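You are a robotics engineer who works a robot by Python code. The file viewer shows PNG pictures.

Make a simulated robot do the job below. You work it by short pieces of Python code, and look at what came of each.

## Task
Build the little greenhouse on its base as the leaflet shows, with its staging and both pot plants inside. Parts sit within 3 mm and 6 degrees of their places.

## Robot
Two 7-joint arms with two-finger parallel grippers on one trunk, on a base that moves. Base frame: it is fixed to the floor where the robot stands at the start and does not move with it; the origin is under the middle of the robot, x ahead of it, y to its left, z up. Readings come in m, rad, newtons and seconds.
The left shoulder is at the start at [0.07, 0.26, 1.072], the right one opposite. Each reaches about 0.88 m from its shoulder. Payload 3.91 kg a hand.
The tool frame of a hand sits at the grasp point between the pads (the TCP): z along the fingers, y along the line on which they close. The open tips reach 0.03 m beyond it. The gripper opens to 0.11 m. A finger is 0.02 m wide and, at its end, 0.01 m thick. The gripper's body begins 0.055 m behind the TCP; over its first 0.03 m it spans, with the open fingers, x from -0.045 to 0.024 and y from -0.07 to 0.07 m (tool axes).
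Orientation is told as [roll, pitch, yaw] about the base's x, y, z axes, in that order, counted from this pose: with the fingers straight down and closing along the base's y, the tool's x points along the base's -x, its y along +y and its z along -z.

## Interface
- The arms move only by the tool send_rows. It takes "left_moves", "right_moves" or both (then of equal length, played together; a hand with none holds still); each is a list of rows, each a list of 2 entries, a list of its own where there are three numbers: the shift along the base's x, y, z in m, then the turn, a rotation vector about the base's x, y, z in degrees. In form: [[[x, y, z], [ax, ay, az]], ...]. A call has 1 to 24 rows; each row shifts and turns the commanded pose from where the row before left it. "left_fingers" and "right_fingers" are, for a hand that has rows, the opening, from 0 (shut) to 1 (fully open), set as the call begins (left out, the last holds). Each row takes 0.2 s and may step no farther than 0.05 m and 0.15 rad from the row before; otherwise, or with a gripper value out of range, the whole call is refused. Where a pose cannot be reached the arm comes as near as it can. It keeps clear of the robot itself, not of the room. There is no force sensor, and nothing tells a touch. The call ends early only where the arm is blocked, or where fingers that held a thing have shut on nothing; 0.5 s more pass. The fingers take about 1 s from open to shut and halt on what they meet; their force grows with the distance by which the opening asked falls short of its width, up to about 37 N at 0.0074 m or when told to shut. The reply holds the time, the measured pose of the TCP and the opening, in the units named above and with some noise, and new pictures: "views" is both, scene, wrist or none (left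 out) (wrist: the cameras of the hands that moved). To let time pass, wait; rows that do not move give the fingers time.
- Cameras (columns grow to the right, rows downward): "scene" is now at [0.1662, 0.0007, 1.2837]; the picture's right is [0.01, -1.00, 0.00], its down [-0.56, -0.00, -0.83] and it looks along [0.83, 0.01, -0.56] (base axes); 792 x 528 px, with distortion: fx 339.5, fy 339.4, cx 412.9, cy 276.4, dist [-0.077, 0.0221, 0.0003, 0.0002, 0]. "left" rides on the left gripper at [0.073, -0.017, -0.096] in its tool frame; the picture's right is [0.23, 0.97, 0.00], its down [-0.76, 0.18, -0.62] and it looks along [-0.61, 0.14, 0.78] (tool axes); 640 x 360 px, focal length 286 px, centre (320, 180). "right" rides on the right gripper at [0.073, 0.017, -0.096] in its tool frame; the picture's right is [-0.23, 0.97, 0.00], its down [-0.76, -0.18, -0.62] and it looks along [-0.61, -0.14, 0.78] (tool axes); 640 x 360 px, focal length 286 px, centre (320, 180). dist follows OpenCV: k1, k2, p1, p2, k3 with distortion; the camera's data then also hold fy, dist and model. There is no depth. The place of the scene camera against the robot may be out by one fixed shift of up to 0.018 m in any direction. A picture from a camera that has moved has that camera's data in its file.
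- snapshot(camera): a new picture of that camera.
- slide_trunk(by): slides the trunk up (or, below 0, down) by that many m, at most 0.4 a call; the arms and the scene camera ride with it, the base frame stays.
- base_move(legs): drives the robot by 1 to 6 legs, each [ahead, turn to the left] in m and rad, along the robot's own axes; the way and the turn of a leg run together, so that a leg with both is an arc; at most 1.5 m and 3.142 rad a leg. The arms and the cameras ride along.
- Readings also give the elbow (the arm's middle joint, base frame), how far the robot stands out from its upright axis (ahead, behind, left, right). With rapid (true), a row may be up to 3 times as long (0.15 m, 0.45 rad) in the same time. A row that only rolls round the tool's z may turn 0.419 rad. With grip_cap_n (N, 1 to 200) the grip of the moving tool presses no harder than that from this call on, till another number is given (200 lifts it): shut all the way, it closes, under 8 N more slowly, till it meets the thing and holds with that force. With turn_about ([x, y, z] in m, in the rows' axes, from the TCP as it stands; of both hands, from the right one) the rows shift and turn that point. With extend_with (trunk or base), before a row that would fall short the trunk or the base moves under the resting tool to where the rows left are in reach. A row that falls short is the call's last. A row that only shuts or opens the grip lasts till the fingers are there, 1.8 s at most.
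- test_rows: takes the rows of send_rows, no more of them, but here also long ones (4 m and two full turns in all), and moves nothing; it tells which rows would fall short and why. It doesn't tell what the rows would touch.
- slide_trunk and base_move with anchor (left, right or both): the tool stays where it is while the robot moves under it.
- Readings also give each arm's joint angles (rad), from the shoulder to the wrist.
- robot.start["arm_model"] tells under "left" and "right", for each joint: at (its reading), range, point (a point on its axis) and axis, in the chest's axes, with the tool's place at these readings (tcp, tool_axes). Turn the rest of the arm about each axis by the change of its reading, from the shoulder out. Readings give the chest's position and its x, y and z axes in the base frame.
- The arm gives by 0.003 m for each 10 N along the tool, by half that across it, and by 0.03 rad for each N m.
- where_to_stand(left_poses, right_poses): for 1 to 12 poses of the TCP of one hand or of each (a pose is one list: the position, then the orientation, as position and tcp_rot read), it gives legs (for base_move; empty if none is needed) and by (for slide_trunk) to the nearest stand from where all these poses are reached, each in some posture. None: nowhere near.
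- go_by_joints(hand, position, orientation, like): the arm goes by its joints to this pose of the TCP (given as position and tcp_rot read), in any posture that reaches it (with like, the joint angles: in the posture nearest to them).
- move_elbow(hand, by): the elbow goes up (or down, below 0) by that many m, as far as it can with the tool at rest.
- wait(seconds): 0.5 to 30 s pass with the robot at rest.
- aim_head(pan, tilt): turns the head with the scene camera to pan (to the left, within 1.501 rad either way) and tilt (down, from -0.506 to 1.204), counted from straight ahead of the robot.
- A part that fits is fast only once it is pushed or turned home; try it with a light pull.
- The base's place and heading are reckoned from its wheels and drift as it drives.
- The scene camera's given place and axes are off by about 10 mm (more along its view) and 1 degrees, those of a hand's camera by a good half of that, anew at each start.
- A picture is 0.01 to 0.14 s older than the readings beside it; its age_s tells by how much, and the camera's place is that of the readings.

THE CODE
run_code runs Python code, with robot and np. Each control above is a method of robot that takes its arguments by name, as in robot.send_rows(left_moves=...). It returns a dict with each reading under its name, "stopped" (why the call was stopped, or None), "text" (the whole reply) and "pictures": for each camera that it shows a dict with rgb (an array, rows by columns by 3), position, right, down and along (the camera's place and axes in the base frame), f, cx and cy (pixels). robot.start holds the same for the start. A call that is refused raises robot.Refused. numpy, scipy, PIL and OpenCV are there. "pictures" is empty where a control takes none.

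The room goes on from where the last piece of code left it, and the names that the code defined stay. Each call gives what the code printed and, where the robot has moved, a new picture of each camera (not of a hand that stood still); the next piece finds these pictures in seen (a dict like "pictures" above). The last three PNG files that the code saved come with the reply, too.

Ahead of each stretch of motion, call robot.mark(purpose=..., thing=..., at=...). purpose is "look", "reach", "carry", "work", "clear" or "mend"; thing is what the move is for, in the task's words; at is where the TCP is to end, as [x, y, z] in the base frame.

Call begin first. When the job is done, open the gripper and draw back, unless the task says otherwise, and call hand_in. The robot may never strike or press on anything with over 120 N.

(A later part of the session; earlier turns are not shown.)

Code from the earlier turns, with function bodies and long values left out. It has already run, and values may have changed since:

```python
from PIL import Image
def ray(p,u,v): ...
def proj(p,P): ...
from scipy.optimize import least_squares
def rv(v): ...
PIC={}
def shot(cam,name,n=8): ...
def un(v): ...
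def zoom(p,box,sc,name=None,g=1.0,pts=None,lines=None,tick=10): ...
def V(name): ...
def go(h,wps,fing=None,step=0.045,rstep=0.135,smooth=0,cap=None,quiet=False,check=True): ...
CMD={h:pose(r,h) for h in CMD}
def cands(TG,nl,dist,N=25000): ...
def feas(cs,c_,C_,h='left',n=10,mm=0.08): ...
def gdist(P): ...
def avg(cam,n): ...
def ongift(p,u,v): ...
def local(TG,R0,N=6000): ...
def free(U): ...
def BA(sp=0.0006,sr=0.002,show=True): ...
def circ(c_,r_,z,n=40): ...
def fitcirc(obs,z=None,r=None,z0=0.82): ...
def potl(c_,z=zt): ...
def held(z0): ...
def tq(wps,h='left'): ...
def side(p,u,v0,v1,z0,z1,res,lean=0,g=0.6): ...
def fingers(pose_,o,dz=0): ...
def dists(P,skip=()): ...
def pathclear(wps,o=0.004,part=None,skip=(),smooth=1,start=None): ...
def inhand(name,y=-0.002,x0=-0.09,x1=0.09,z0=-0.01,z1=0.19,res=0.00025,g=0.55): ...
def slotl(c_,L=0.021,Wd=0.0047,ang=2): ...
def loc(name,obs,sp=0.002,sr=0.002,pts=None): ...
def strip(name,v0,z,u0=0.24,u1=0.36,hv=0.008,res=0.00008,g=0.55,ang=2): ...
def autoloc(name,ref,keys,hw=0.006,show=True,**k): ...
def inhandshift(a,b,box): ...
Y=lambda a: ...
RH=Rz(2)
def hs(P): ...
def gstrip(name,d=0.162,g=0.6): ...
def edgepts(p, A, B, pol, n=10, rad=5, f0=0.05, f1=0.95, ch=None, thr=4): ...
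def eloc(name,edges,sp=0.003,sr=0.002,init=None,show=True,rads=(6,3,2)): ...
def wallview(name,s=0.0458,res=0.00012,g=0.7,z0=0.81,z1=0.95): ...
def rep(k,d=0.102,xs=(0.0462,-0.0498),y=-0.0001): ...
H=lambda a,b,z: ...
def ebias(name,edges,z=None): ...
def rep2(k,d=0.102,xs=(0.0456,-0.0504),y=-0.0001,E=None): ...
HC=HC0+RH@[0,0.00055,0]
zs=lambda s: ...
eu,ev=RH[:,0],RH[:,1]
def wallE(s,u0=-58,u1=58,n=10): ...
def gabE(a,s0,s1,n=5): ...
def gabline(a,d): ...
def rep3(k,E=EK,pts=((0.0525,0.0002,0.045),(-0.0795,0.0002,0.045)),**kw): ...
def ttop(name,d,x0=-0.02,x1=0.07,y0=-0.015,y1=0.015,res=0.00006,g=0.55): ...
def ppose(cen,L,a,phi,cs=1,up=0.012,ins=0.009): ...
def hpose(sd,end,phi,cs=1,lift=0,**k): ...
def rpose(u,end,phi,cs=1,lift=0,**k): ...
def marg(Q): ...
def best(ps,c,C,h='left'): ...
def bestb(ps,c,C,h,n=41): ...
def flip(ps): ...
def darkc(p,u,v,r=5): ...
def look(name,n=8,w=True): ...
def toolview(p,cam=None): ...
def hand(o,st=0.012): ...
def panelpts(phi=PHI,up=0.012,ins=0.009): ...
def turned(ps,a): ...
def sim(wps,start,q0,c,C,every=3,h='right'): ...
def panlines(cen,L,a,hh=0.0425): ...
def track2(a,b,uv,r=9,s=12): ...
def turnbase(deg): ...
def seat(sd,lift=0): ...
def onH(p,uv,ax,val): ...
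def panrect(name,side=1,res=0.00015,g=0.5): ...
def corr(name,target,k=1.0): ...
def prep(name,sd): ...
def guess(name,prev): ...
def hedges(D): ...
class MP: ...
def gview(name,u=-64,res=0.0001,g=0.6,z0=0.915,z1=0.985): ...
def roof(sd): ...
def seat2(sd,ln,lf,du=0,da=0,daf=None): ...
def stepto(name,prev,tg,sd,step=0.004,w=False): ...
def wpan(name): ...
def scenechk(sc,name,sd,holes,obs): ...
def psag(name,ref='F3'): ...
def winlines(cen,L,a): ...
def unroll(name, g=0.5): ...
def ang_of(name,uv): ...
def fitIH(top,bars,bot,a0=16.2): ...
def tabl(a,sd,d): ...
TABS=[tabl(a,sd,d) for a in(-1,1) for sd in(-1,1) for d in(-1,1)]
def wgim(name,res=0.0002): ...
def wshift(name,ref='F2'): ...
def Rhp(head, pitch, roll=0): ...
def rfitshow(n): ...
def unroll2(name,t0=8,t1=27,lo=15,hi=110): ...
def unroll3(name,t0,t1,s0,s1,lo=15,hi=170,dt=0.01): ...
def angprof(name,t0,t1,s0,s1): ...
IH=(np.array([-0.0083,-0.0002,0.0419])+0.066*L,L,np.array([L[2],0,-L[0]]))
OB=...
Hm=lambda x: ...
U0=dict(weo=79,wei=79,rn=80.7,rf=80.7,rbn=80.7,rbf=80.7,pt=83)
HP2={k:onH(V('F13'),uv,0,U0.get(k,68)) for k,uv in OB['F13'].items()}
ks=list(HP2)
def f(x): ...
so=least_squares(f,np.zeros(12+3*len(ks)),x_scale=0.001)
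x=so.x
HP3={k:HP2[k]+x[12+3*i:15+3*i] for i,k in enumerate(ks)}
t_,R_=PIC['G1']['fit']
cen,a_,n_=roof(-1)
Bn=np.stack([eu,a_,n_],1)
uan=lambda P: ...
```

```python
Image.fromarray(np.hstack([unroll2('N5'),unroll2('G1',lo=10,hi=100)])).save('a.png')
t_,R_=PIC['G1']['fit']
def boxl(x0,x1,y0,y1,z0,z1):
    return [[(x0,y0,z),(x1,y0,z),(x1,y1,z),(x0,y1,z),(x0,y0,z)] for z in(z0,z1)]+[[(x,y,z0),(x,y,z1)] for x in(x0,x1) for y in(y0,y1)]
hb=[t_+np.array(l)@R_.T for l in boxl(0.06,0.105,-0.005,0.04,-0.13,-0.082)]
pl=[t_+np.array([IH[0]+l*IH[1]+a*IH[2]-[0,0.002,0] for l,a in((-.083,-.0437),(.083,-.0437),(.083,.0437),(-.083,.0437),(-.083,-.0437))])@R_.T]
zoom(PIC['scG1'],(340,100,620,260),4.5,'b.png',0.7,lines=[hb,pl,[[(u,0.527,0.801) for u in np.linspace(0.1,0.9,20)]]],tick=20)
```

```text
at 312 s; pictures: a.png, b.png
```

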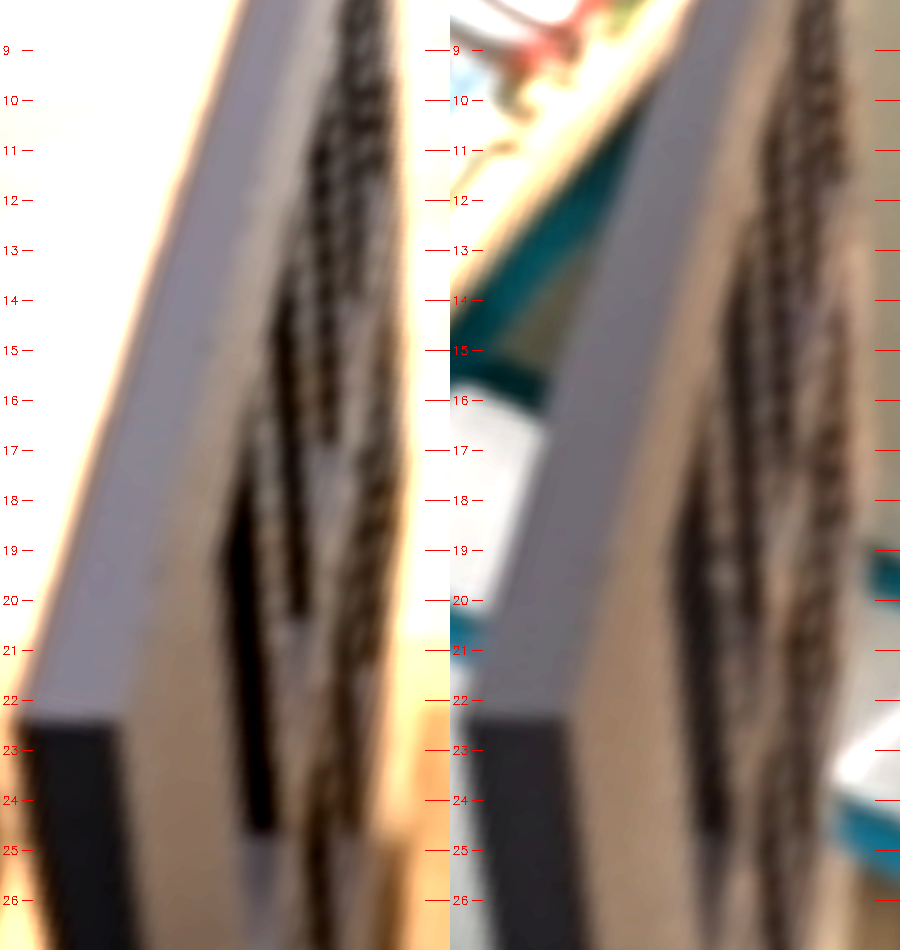

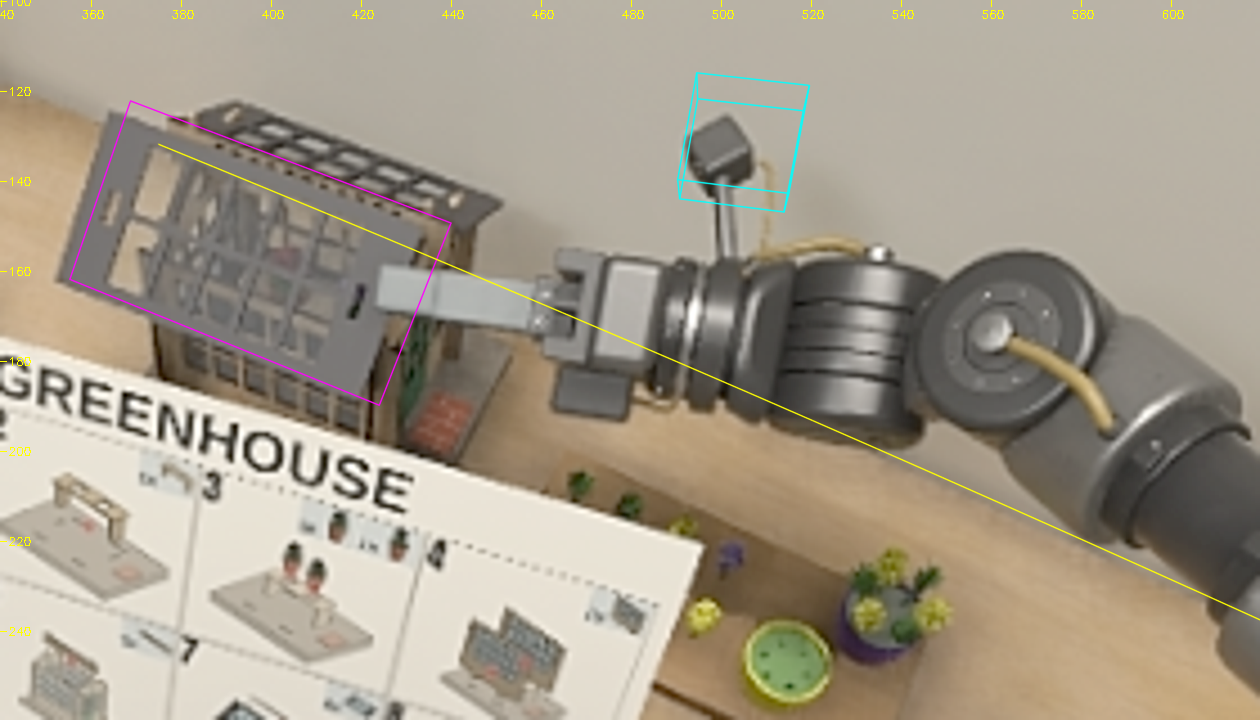

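```python
tg=corr('G1',seat2(-1,0.025,0.024,0,0.0004,0.0003))
go('right',[tg],step=0.015)
p=look('G2',16);sc=shot('scene','scG2',8);guess('G2','G1')
zoom(V('G2'),(280,0,640,250),3.6,'a.png',0.6,lines=[TABS],pts=np.array(list(HP3.values())),tick=20)
zoom(sc,(350,105,470,205),9,'b.png',0.7)
```

```text
right cmd [0.4005 0.3593 0.9844] err mm [-0.1  2.9  2.5] deg [-0.26  0.45  0.15] open 0.0031 q [0.695, 0.391, -1.004, 0.976, -0.579, 0.635, -1.747] elb [0.8  0.26 1.16] chest z 1.4241
at 314 s; pictures: scene, right, a.png, b.png
```

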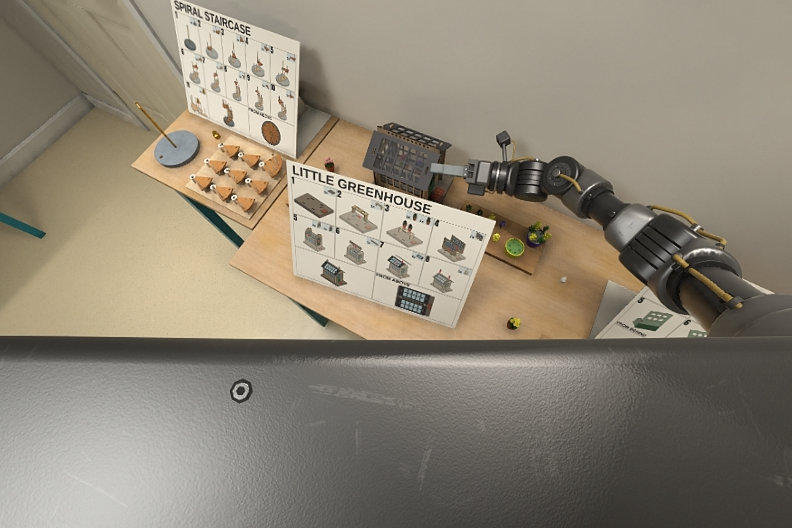

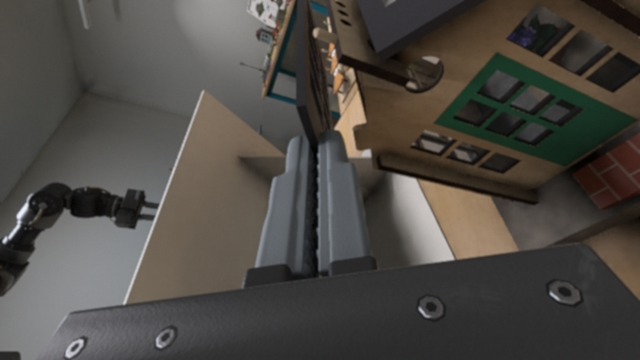

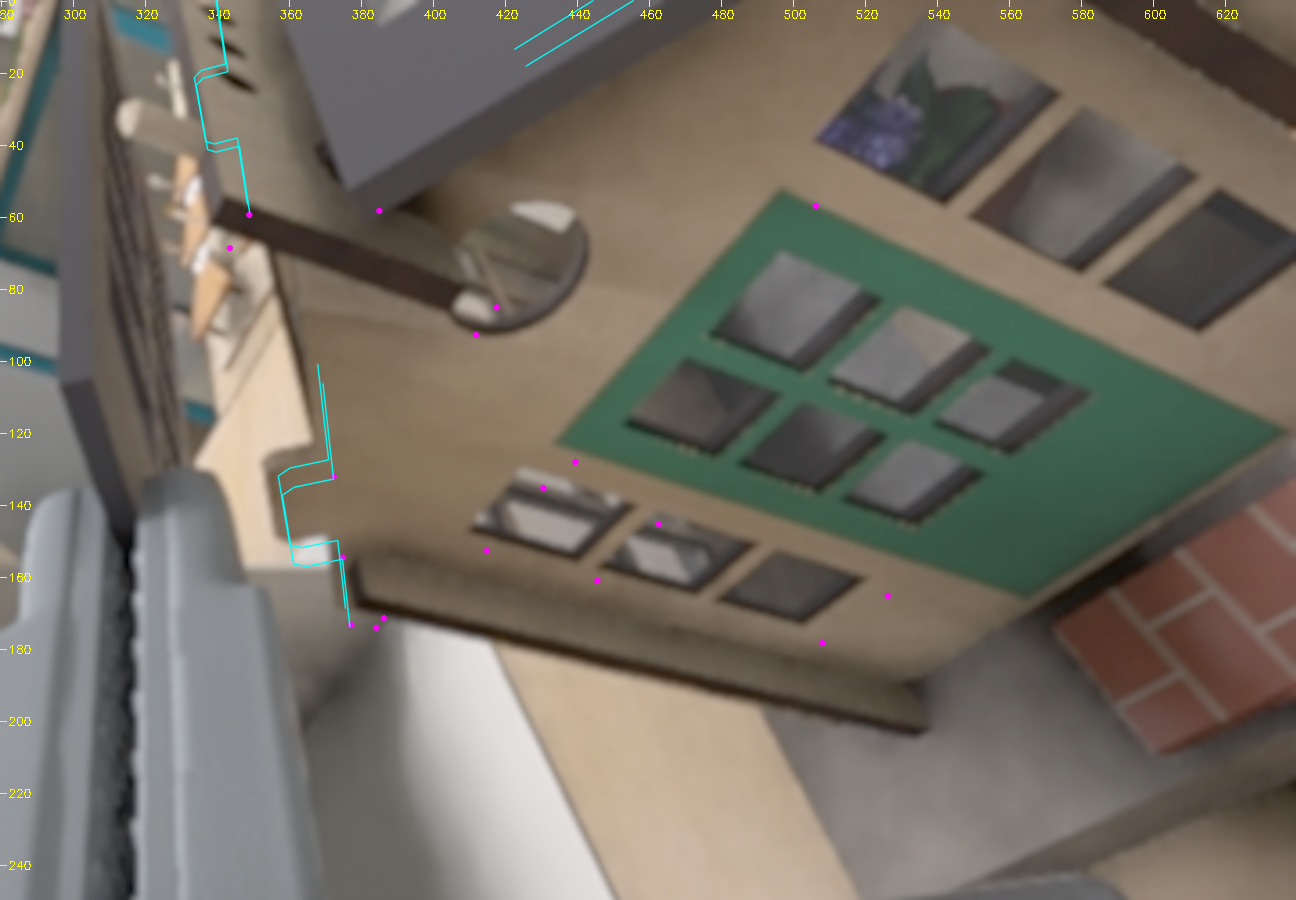

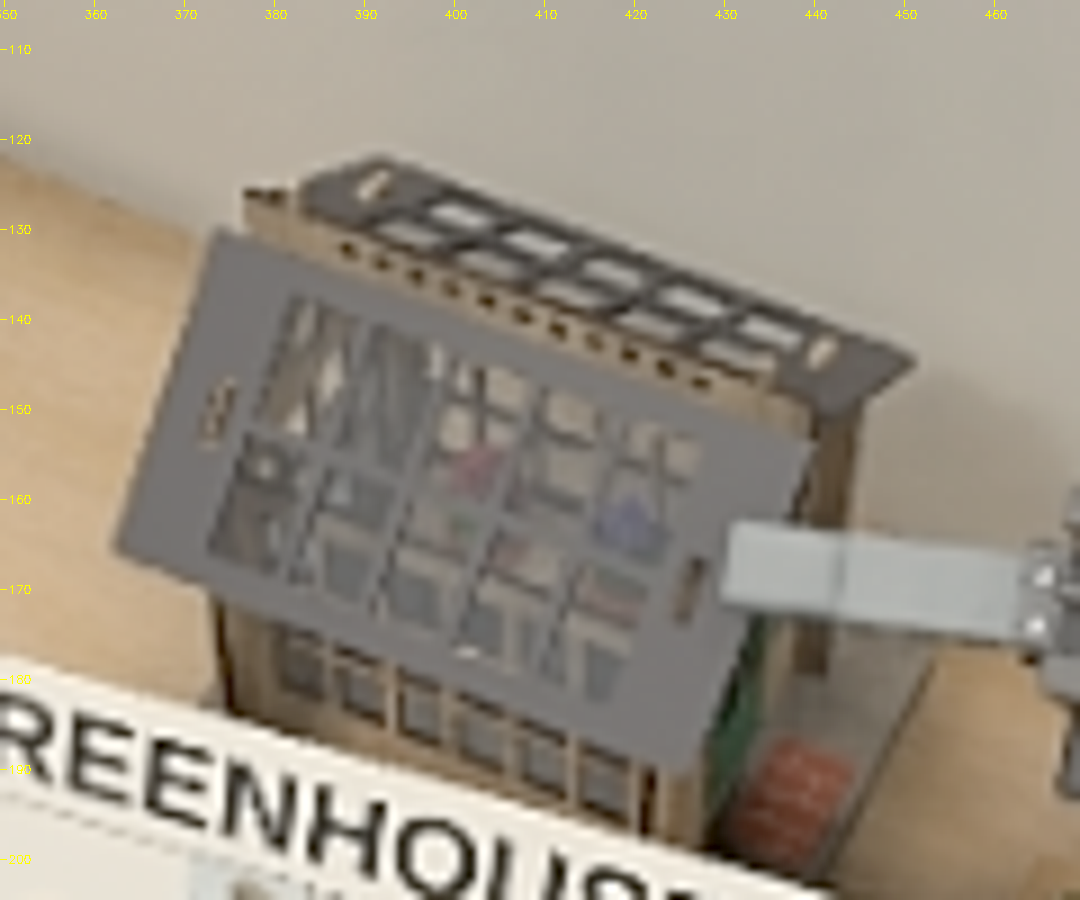

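```python
zoom(PIC['G2'],(305,15,445,180),7,'a.png',0.6)
zoom(PIC['G2'],(400,0,640,220),5,'b.png',0.6)
```

```text
at 314 s; pictures: a.png, b.png
```

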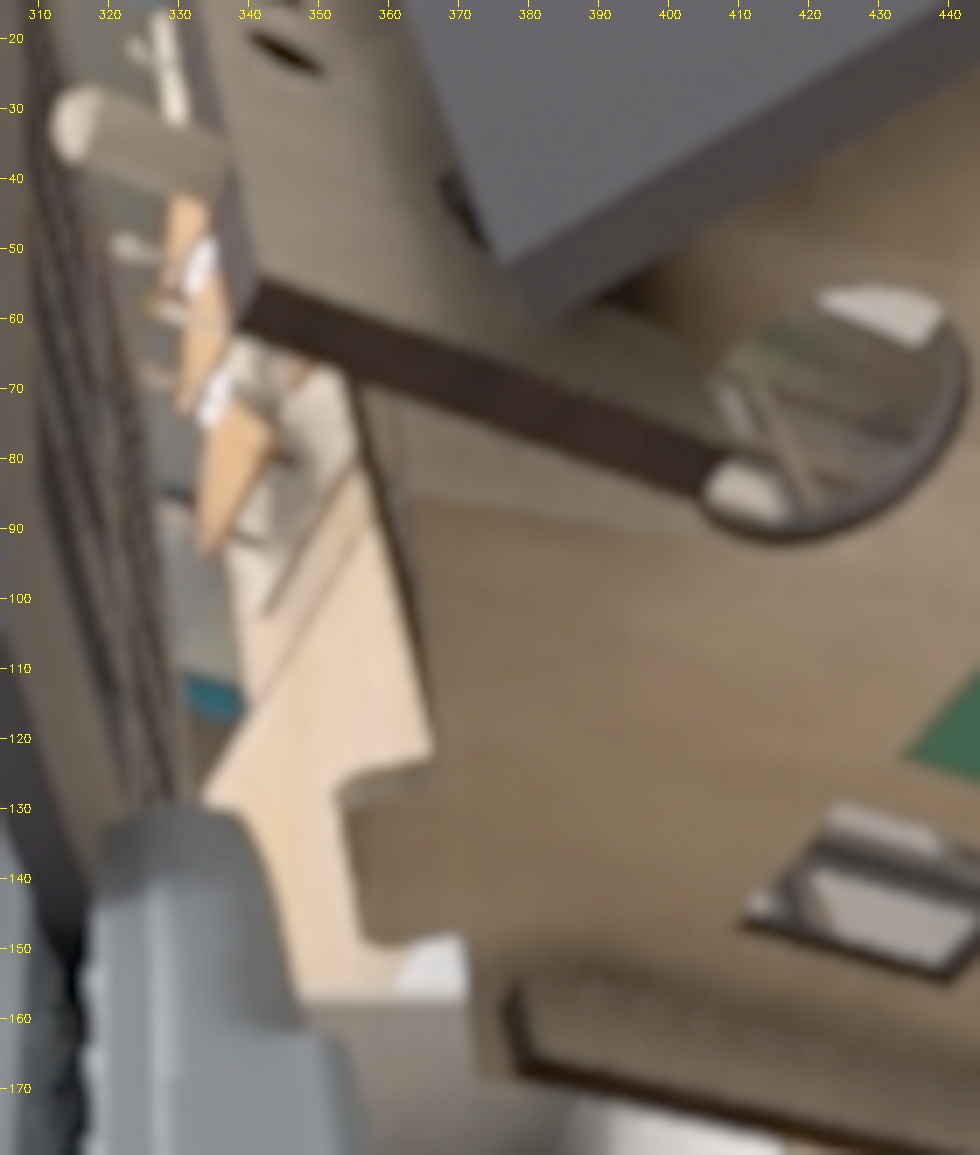

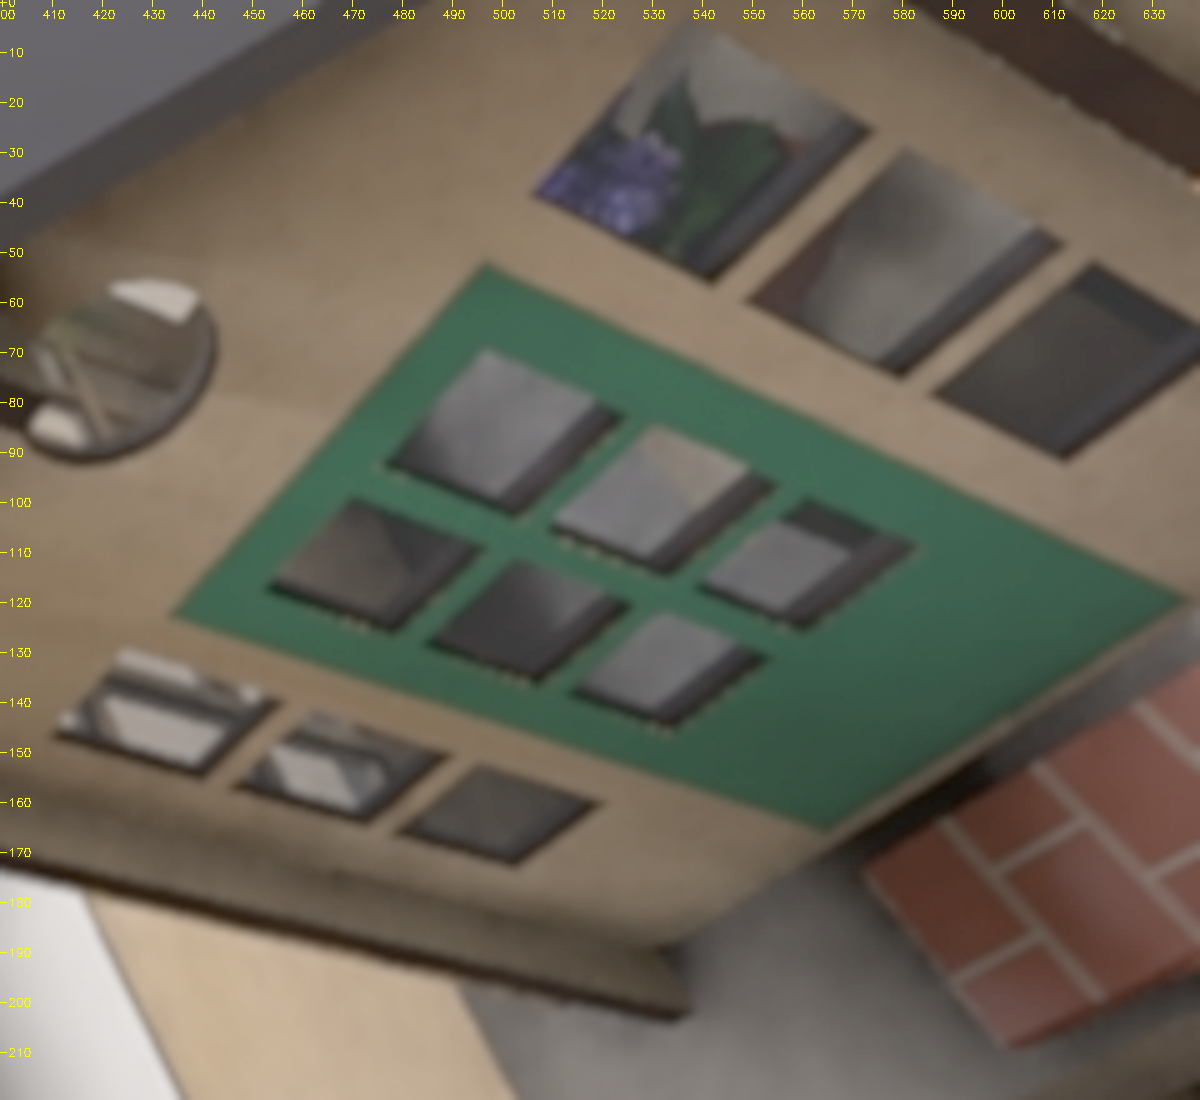

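```python
OB['G2']=dict(rf=(342,53.7),rn=(338.4,62.1),rbn=(404.6,86),rbf=(410,78.3),pt=(376.7,52.6),tl=(370.7,148.3),ev=(372.6,168),weo=(378.6,168.6),dn=(433.4,122.6),df=(496.6,51.6),wA=(409.7,147),wB=(424.3,128.9),wD=(439.9,155.3),wC=(456.8,140),w3C=(521,160),w3D=(502.6,173.4),dbn=(564.6,166.2),dbf=(637.6,119.4))
HP3['dbn']=Hm((68,-19.7,821.9));HP3['dbf']=Hm((68,19.7,821.9))
loc('G2',OB['G2'],sp=0.01,sr=0.02,pts=HP3);prep('G2',-1)
GR=(-0.5,1,-0.5);RD_=(1,-0.5,-0.5)
GE={'drn':((68,-19.7,830),(68,-19.7,920),(0,1,0),GR,8),'drf':((68,19.7,830),(68,19.7,920),(0,-1,0),GR,8),'dt':((68,-17,925.9),(68,17,925.9),(0,0,-1),GR,6),'db':((68,-17,821.9),(68,17,821.9),(0,0,1),GR,5),
'wb1':((68,-37,905.5),(68,-27,905.5),(0,0,-1),None,2),'wb2':((68,-37,880.3),(68,-27,880.3),(0,0,-1),None,2),'wb3':((68,-37,855),(68,-27,855),(0,0,-1),None,2),
'wo1':((68,-38.65,908),(68,-38.65,925),(0,-1,0),None,3),'wo2':((68,-38.65,883),(68,-38.65,900),(0,-1,0),None,3),'wo3':((68,-38.65,858),(68,-38.65,874),(0,-1,0),None,3),
'fb1':((68,37,905.5),(68,27,905.5),(0,0,-1),None,3),'fb2':((68,37,880.3),(68,27,880.3),(0,0,-1),None,3),'fb3':((68,37,855),(68,27,855),(0,0,-1),None,3),
'fi3':((68,25.3,858),(68,25.3,874),(0,-1,0),None,3),
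'ren':((80.4,-1.5,963),(80.4,-1.5,980),(0,-1,0),None,4),'ref':((80.2,2,963),(80.2,2,988),(0,1,0),None,5),
'p1e':((82.6,10,977.6),(82.6,35,960.1),(-1,0,0),None,6),
'weo':((78.5,-50.4,830),(78.5,-50.4,935),(0,-1,0),None,8),
'bv0':((79,-20.2,820.9),(98,-20.2,820.9),(0,1,0),RD_,4),'b0':((74.6,-16,820.9),(74.6,16,820.9),(1,0,0),RD_,5)}
GSK={'F13':('ref','p1e','fb1'),'G1':('weo',)}
GO={k:np.zeros(2) for k in GE}
def gperp(k):
    d=un(np.subtract(GE[k][1],GE[k][0]));p1=np.array([1.,0,0]);return RH@p1,RH@np.cross(d,p1)
def gmeas(n,rad):
    out=[];v=V(n)
    for k,(A,B,pol,ch,m) in GE.items():
        if k in GSK.get(n,()): continue
        p1,p2=gperp(k);o=GO[k][0]*p1+GO[k][1]*p2
        out+=[(k,x-o,u,nn) for x,u,nn in edgepts(v,Hm(A)+o,Hm(B)+o,RH@np.array(pol,float),m,rad,ch=ch,thr=1.5)]
    return out
FAR=[(84,22),(90,92),(265,12),(262,36),(240,64),(275,22),(268,96)]
FT={}
def gfit(names,free=False,ref='G2',rads=(3,2),far=True):
    ks=list(GE) if free else []
    for n in names:
        if n[0]=='G' and n!=ref and n not in FT: FT[n]=[track2(ref,n,u,8,14) for u in FAR]
    for rad in rads:
        M={n:gmeas(n,rad) for n in names};N=len(names)
        def f(x):
            r=[];Vs={ref:V(ref)}
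            for j,n in enumerate(names):
                t_,R_=PIC[n]['fit'];PIC['tmp']=dict(PIC[n],fit=(t_+x[6*j:6*j+3],rv(x[6*j+3:6*j+6])@R_));Vs[n]=v=V('tmp')
                O={k:(x[6*N+2*ks.index(k):6*N+2*ks.index(k)+2] if free else GO[k])@np.array(gperp(k)) for k in GE}
                X=np.array([m[1]+O[m[0]] for m in M[n]]);r+=list(((proj(v,X)-np.array([m[2] for m in M[n]]))*np.array([m[3] for m in M[n]])).sum(1)/0.3)
                if free:
                    for k,uv in OB.get(n,{}).items(): r+=list((proj(v,HP3[k])[0]-uv)/1.0)
            for i,k in enumerate(ks): r+=[x[6*N+2*i]/(0.0001 if GE[k][0][0]==68 else 0.0006),x[6*N+2*i+1]/0.0004]
            w=x[-len(FAR):] if free else FW
            for n in names:
                if far and n in FT:
                    for i,u in enumerate(FAR):
                        o,d=ray(Vs[ref],*u);r+=list((proj(Vs[n],o+d/w[i])[0]-FT[n][i])/0.3)
            return np.array(r)
        x0=np.r_[np.zeros(6*N),np.ravel([GO[k] for k in ks]),FW if free else []]
        so=least_squares(f,x0,x_scale='jac',loss='soft_l1');x=so.x
        for j,n in enumerate(names): t_,R_=PIC[n]['fit'];PIC[n]['fit']=(t_+x[6*j:6*j+3],rv(x[6*j+3:6*j+6])@R_)
        if free:
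            for i,k in enumerate(ks): GO[k]=x[6*N+2*i:6*N+2*i+2]
            FW[:]=x[-len(FAR):]
    print('rms',np.sqrt(np.mean(so.fun**2)).round(2),{n:len(M[n]) for n in names},'far res',(so.fun[-2*len(FAR):]*0.3).round(1))
    for n in names:
        if n[0]=='G': rfitshow(n);prep(n,-1)
FW=np.full(len(FAR),0.4)
gfit(['F13','G1','G2'],True);print(1/FW);print({k:(v*1000).round(2).tolist() for k,v in GO.items()})
def tabsrep():
    print('near tab G1',uan(onH(V('G1'),OB['G1']['tu'],0,68)),uan(onH(V('G1'),OB['G1']['tl'],0,68)),'G2',uan(onH(V('G2'),(366.6,122.4),0,64)),uan(onH(V('G2'),OB['G2']['tl'],0,68)))
    print('far tab',uan(onH(V('G1'),(392.1,9.6),0,-68)),uan(onH(V('G1'),(392.3,32.6),0,-64)),uan(onH(V('G1'),(393.2,52.7),0,-64)))
tabsrep()
```

```text
G2 off mm [ 8.58  7.38 -1.09] deg [-0.63  0.82 -0.2 ] res [ 0.4 -0.5 -1.1  0.1 -0.3  0.4 -0.2  0.5  0.4 -0.6 -0.2  0.4  0.5 -0.4
  0.8 -0.8 -0.1 -0.1  0.2  0.4 -0.   0.   0.4  0.7  0.2  0.4 -0.3 -0.1
 -1.   0.3 -0.2  0.   0.4 -0.4  0.1 -0.3]
  slot err (u,a,n) near [ 5.05  0.53 23.46] far [ 5.05  0.89 23.28] roll -0.07 reading [0.9 4.2 0.2]
Traceback (most recent call last):
  File "code217", line 58, in <module>
    gfit(['F13','G1','G2'],True);print(1/FW);print({k:(v*1000).round(2).tolist() for k,v in GO.items()})
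    ~~~~^^^^^^^^^^^^^^^^^^^^^^^^
  File "code217", line 49, in gfit
    so=least_squares(f,x0,x_scale='jac',loss='soft_l1');x=so.x
  File "code217", line 40, in f
    for k,uv in OB.get(n,{}).items(): r+=list((proj(v,HP3[k])[0]-uv)/1.0)
                                                      ~~~^^^
KeyError: 'pb'
at 314 s; pictures: none, as the robot has not moved
```

```python
OB['G1'].pop('pb')
gfit(['F13','G1','G2'],True);print(1/FW);print({k:(v*1000).round(2).tolist() for k,v in GO.items()})
def tabsrep():
    print('near tab G1',uan(onH(V('G1'),OB['G1']['tu'],0,68)),uan(onH(V('G1'),OB['G1']['tl'],0,68)),'G2',uan(onH(V('G2'),(366.6,122.4),0,64)),uan(onH(V('G2'),OB['G2']['tl'],0,68)))
    print('far tab',uan(onH(V('G1'),(392.1,9.6),0,-68)),uan(onH(V('G1'),(392.3,32.6),0,-64)),uan(onH(V('G1'),(393.2,52.7),0,-64)))
tabsrep()
for n in ['F%d'%i for i in range(1,14)]:
    if 'fit' in PIC[n]: print(n,PIC[n]['cmd'][0],end=' ');rfitshow(n)
```

```text
rms 0.59 {'F13': 72, 'G1': 42, 'G2': 83} far res [-0.  -0.  -0.  -0.   0.   0.1 -0.  -0.  -0.  -0.   0.   0.  -0.  -0.1]
G1 fit [0.4002 0.3461 1.0129] d [ 3.2  5.9 -0. ] [-0.47  0.41 -0.08] reading [-2.5  2.2  2.3] [0.06 0.39 0.16]
  slot err (u,a,n) near [-4.56  0.9  60.02] far [-4.55  1.1  62.17] roll -0.09 reading [-2.5  3.2  0.5]
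G2 fit [0.4083 0.3664 0.983 ] d [ 7.8  7.1 -1.3] [-0.68  0.54 -0.03] reading [0.8 3.4 2.5] [-0.26  0.45  0.15]
  slot err (u,a,n) near [ 4.34 -0.03 23.35] far [ 4.34 -0.36 22.88] roll -0.13 reading [0.9 4.2 0.2]
[2.7796 3.3107 2.5806 2.5738 2.799  2.4496 2.4121]
{'drn': [0.11, -0.26], 'drf': [-0.07, -0.47], 'dt': [0.02, 0.01], 'db': [0.01, 0.05], 'wb1': [0.0, 0.04], 'wb2': [0.02, 0.23], 'wb3': [0.01, 0.23], 'wo1': [-0.01, -0.27], 'wo2': [-0.04, -0.41], 'wo3': [-0.04, -0.4], 'fb1': [0.01, -0.18], 'fb2': [0.02, -0.38], 'fb3': [0.02, -0.36], 'fi3': [0.01, -0.58], 'ren': [-0.07, -0.16], 'ref': [0.26, 0.1], 'p1e': [-0.02, 0.0], 'weo': [0.05, 0.11], 'bv0': [-0.0, -0.0], 'b0': [-0.47, -0.02]}
near tab G1 [68.    8.45 -2.23] [68.   -7.87 -2.09] G2 [64.    7.87 -2.21] [68.   -7.65 -2.32]
far tab [-68.     7.56  -1.98] [-64.    -8.08  -0.93] [-64.   -25.27  -1.2 ]
F1 [0.4297 0.4192 1.0409] F1 fit [0.4375 0.4239 1.0406] d [ 7.8  4.7 -0.2] [-0.39 -0.43 -0.03] reading [0.2 3.2 0.9] [-0.33 -0.58  0.6 ]
F2 [0.3951 0.4412 0.9875] F2 fit [0.4029 0.4454 0.9876] d [7.7 4.2 0.1] [-0.33 -0.52 -0.37] reading [0.4 3.  1.4] [-0.33 -0.57  0.3 ]
F3 [0.3924 0.4348 0.9757] F3 fit [0.4004 0.4393 0.9749] d [ 8.   4.5 -0.8] [-0.36 -0.12 -0.48] reading [-0.2  3.   0.1] [-0.42 -0.12  0.13]
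F4 [0.3911 0.4327 0.9742] F4 fit [0.3979 0.4387 0.9745] d [6.7 5.9 0.3] [-0.21 -0.15 -0.8 ] reading [-0.5  4.3  2.4] [-0.21 -0.25 -0.04]
F5 [0.3924 0.4324 0.9746] F5 fit [0.3998 0.4372 0.9745] d [ 7.4  4.8 -0.1] [ 0.03 -0.22 -1.09] reading [-0.4  3.4  1.7] [ 0.02 -0.16 -0.03]
F6 [0.3917 0.4325 0.9767] F6 fit [0.3993 0.4377 0.9763] d [ 7.6  5.2 -0.5] [-0.17 -0.5  -0.36] reading [0.5 3.1 1.4] [-0.19 -0.51  0.38]
F7 [0.3922 0.4301 0.9743] F7 fit [0.3996 0.4361 0.9748] d [7.4 6.  0.6] [ 0.06 -0.12 -0.88] reading [-0.3  4.7  2.1] [-0.02 -0.23 -0.01]
F8 [0.3923 0.4284 0.9718] F8 fit [0.3996 0.4344 0.9721] d [7.3 6.  0.3] [-0.38 -0.06 -0.74] reading [-0.   4.2  1.9] [-0.43 -0.01  0.1 ]
F9 [0.3927 0.428  0.9712] F9 fit [0.3994 0.4343 0.9711] d [ 6.6  6.3 -0.1] [-0.26  0.02 -1.07] reading [-0.4  4.6  1.7] [ 0.07 -0.02 -0.11]
F10 [0.3934 0.4276 0.9709] F10 fit [0.4006 0.4342 0.9704] d [ 7.3  6.6 -0.5] [-0.51 -0.08 -0.58] reading [-0.1  3.2  1.8] [-0.12 -0.09  0.35]
F11 [0.393  0.4251 0.9665] F11 fit [0.3988 0.4317 0.9666] d [5.8 6.6 0.1] [-0.72 -0.59 -0.39] reading [-2.8  2.2  2. ] [-0.17 -0.51  0.4 ]
F12 [0.394  0.4257 0.9662] F12 fit [0.3995 0.4316 0.9665] d [5.5 5.9 0.3] [-0.6  -0.58 -0.32] reading [-2.   3.1  1.5] [-0.17 -0.51  0.4 ]
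F13 [0.4427 0.4183 0.9753] F13 fit [0.4501 0.4237 0.9736] d [ 7.4  5.4 -1.7] [-0.68 -0.51 -0.43] reading [-0.9  3.2  0.4] [-0.17 -0.51  0.4 ]
at 314 s; pictures: none, as the robot has not moved
```

```python
tg=corr('G2',seat2(-1,0.012,0.0115,0.0006,0.0002,-0.0003))
go('right',[tg],step=0.004)
def gstep(n,prev,rads=(6,3,2)):
    look(n,16);sc=shot('scene','sc'+n,12);guess(n,prev);gfit([n],rads=rads)
    zoom(V(n),(280,0,640,250),3.6,'a.png',0.6,lines=[TABS],pts=np.array(list(HP3.values())),tick=20)
    zoom(sc,(355,110,460,200),10,'b.png',0.7)
gstep('G3','G2')
```

```text
right cmd [0.3965 0.3659 0.9753] err mm [0.1 3.2 1.9] deg [-0.39  0.5   0.1 ] open 0.0031 q [0.723, 0.358, -1.038, 0.881, -0.574, 0.689, -1.765] elb [0.79 0.26 1.16] chest z 1.4241
rms 0.94 {'G3': 86} far res [ 0.  -0.1  0.2 -1.4 -0.   0.   0.   0.   0.1 -0.  -0.1  0.1  0.   0.2]
G3 fit [0.4034 0.372  0.9744] d [ 6.9  6.1 -0.9] [-0.81  0.59 -0.1 ] reading [0.1 3.1 1.9] [-0.39  0.5   0.1 ]
  slot err (u,a,n) near [-0.32 -0.26 12.96] far [-0.32 -0.56 12.46] roll -0.13 reading [ 0.2  3.7 -0.2]
at 315 s; pictures: scene, right, a.png, b.png
```

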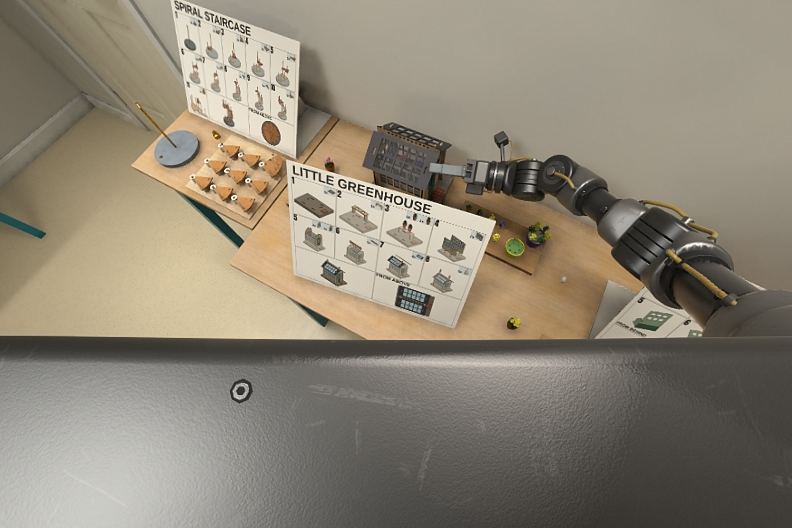

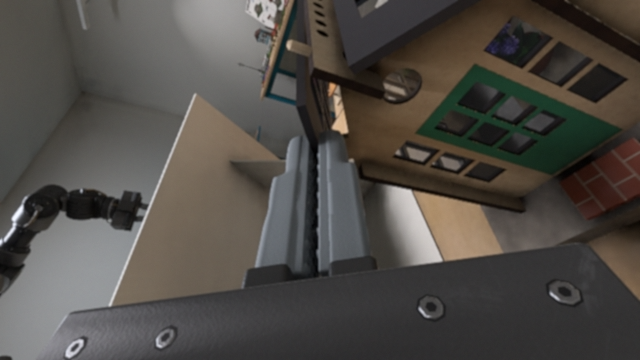

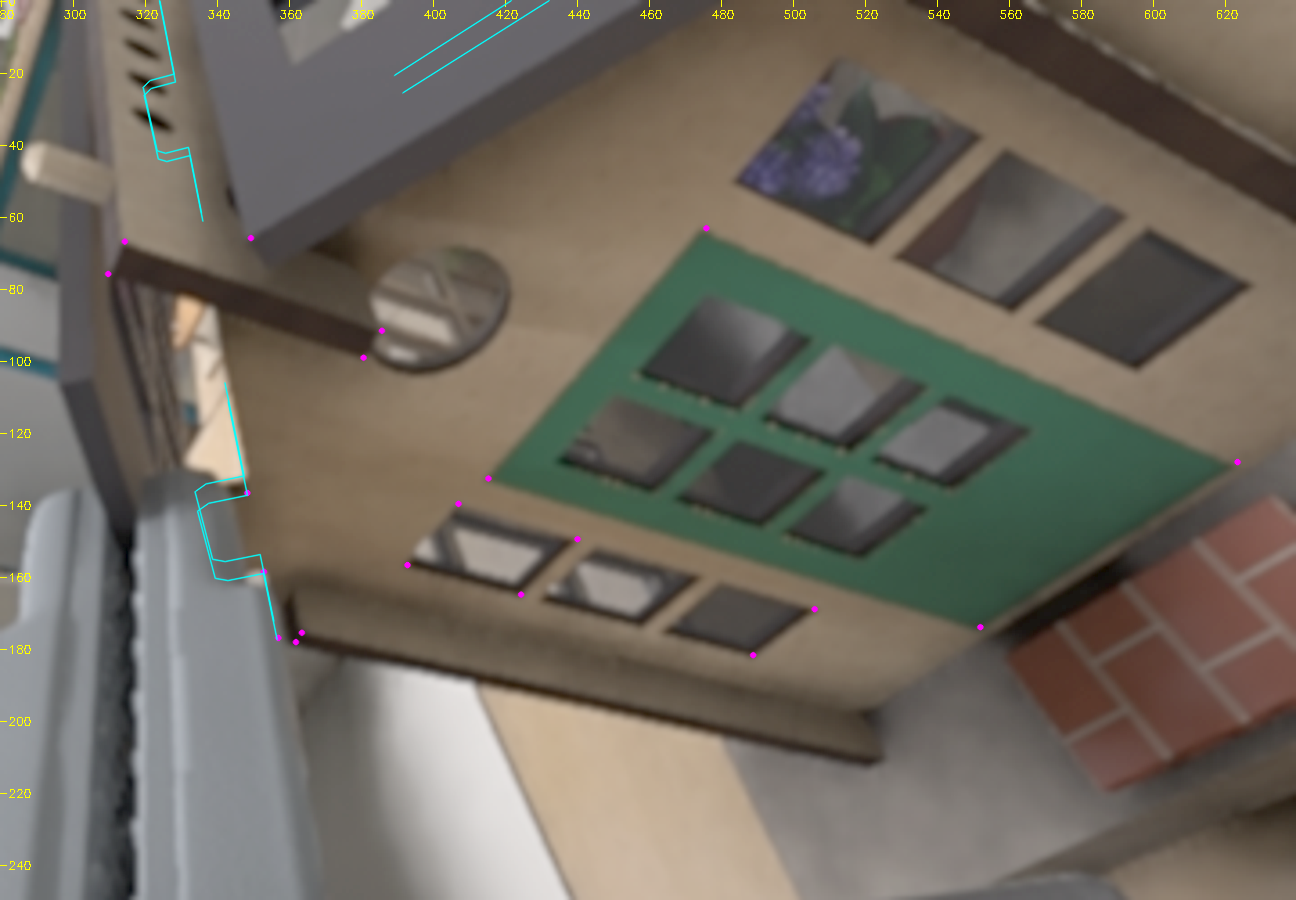

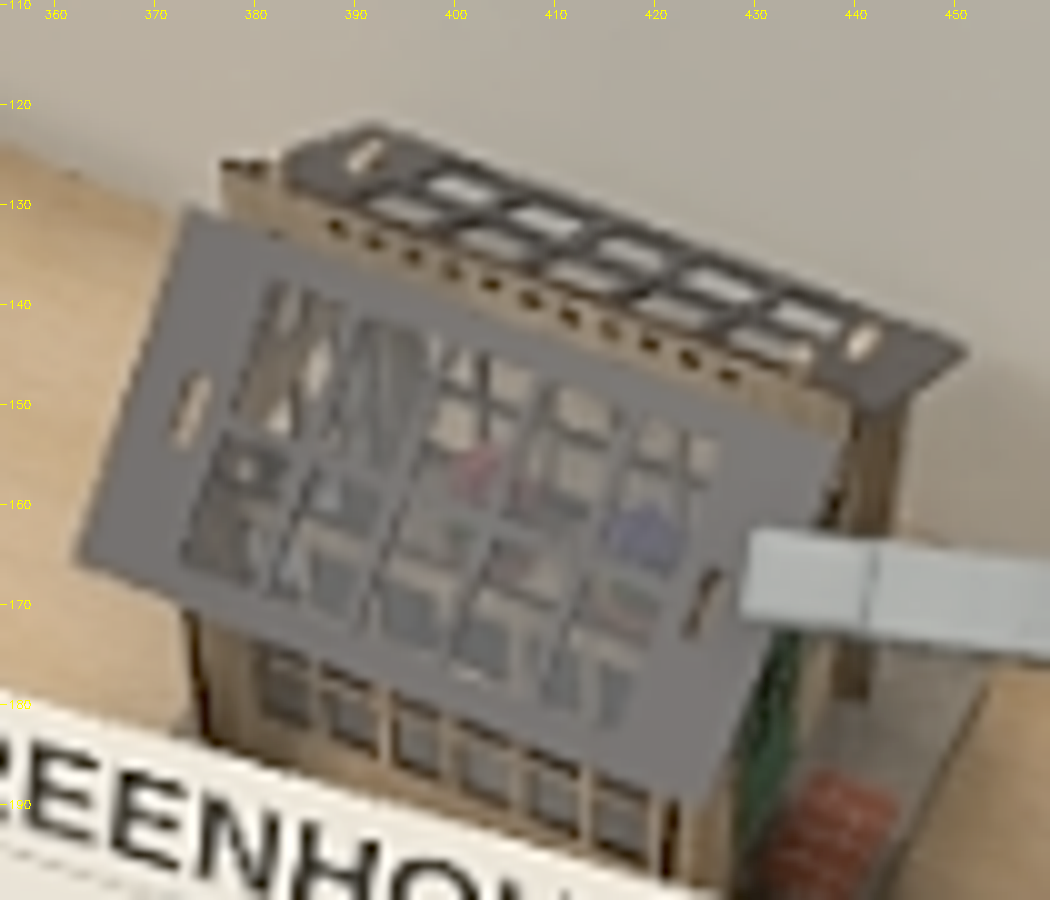

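```python
go('right',[(CMD['right'][0]-0.009*n_+0.0004*a_+0.0002*eu,CMD['right'][1])],step=0.0025)
gstep('G4','G3')
Image.fromarray(np.hstack([zoom(PIC[k],(280,60,360,170),7,None,0.55) for k in('G3','G4')])).save('c.png')
```

```text
right cmd [0.3965 0.3714 0.9681] err mm [0.7 4.6 0.9] deg [-0.39  0.5   0.1 ] open 0.0031 q [0.747, 0.333, -1.07, 0.799, -0.571, 0.744, -1.777] elb [0.78 0.26 1.16] chest z 1.423
rms 1.14 {'G4': 86} far res [ 0.  -1.2 -1.3 -0.9  0.2  0.1  0.2  0.2 -0.2 -0.1  0.3  0.2 -0.3  0.1]
G4 fit [0.4037 0.377  0.9671] d [ 7.2  5.7 -1.1] [-0.56  0.76 -0.09] reading [1.  4.4 1.1] [-0.39  0.5   0.1 ]
  slot err (u,a,n) near [ 0.09 -0.28  4.07] far [ 0.09 -0.38  3.89] roll 0.13 reading [ 1.2  4.2 -1.6]
at 317 s; pictures: scene, right, a.png, b.png, c.png
```

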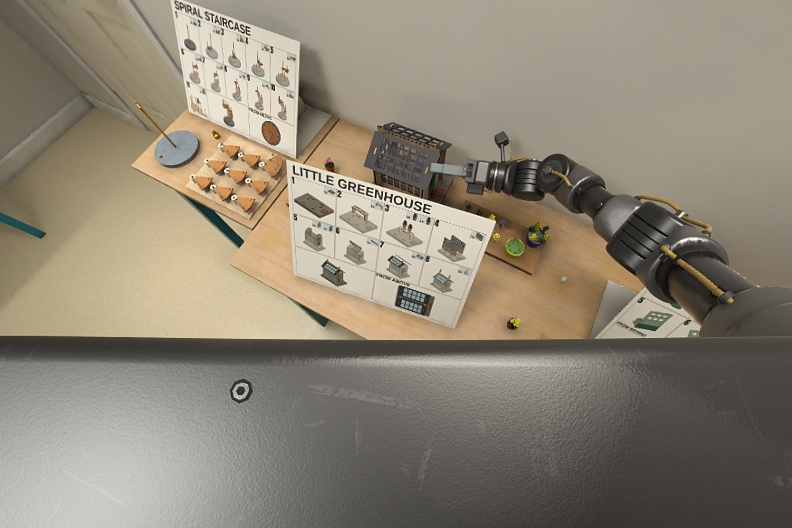

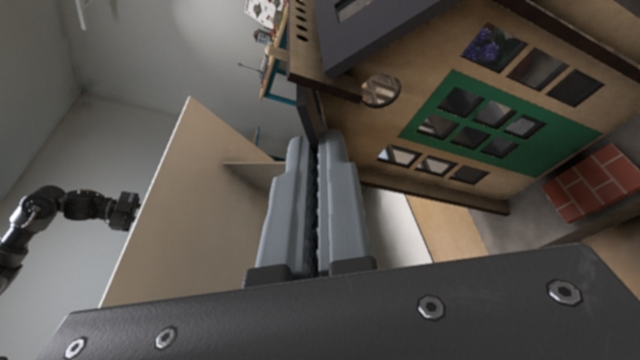

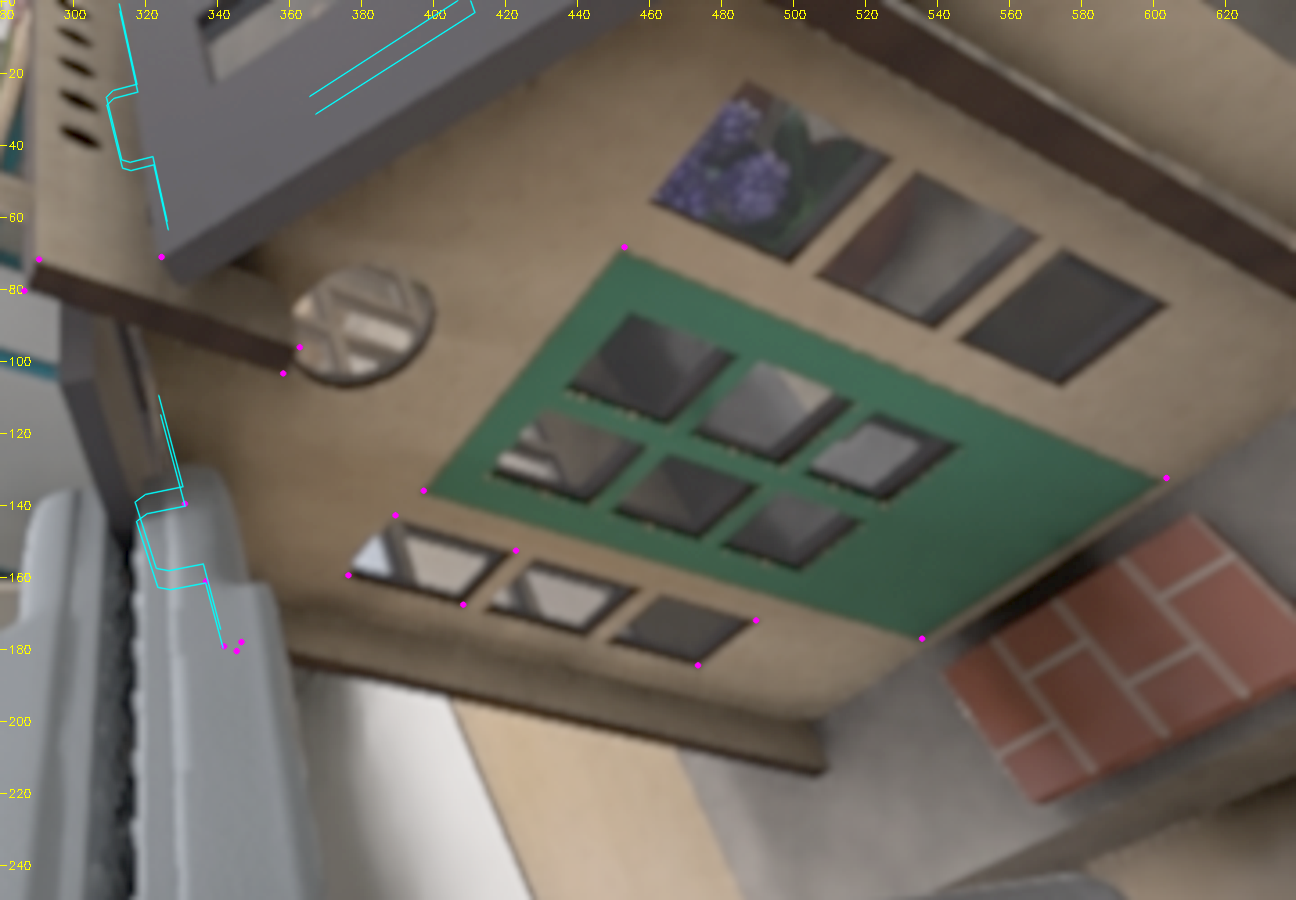

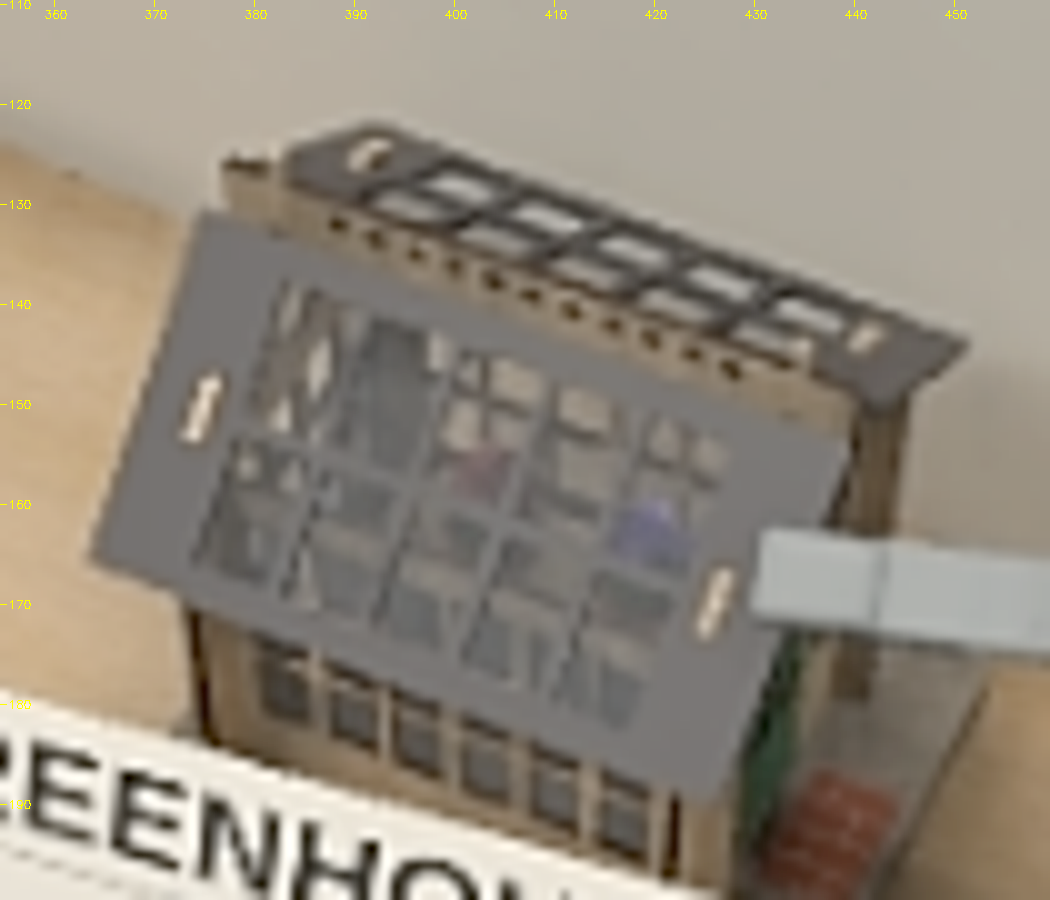

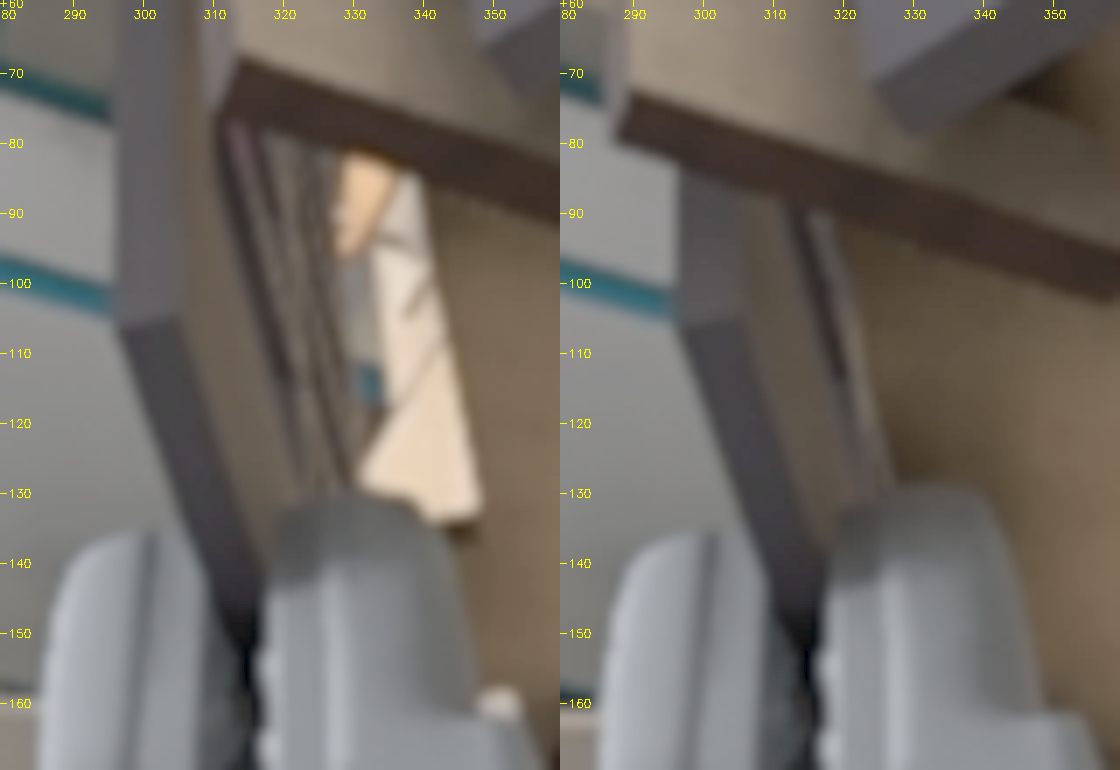

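```python
go('right',[(CMD['right'][0]-0.004*n_-0.0003*a_,CMD['right'][1])],step=0.002)
gstep('G5','G4',rads=(4,2.5,2))
Image.fromarray(np.hstack([zoom(PIC[k],(280,60,360,170),7,None,0.55) for k in('G4','G5')])).save('c.png')
```

```text
right cmd [0.3965 0.3734 0.9647] err mm [-0.2  2.5  2.2] deg [-0.44  0.63  0.13] open 0.0031 q [0.757, 0.321, -1.087, 0.757, -0.565, 0.775, -1.782] elb [0.77 0.26 1.17] chest z 1.4231
rms 1.55 {'G5': 84} far res [-0.1 -1.2 -0.1 -3.3  0.2  0.3  0.1  0.2 -0.   0.   0.2  0.4 -0.4  0.3]
G5 fit [0.4037 0.3789 0.9639] d [ 7.2  5.5 -0.8] [-0.51  0.95 -0.02] reading [-0.3  2.5  2.3] [-0.41  0.54  0.07]
  slot err (u,a,n) near [ 0.08 -0.53  0.51] far [ 0.08 -0.51  0.77] roll 0.19 reading [-0.2  3.4  0.5]
at 318 s; pictures: scene, right, a.png, b.png, c.png
```

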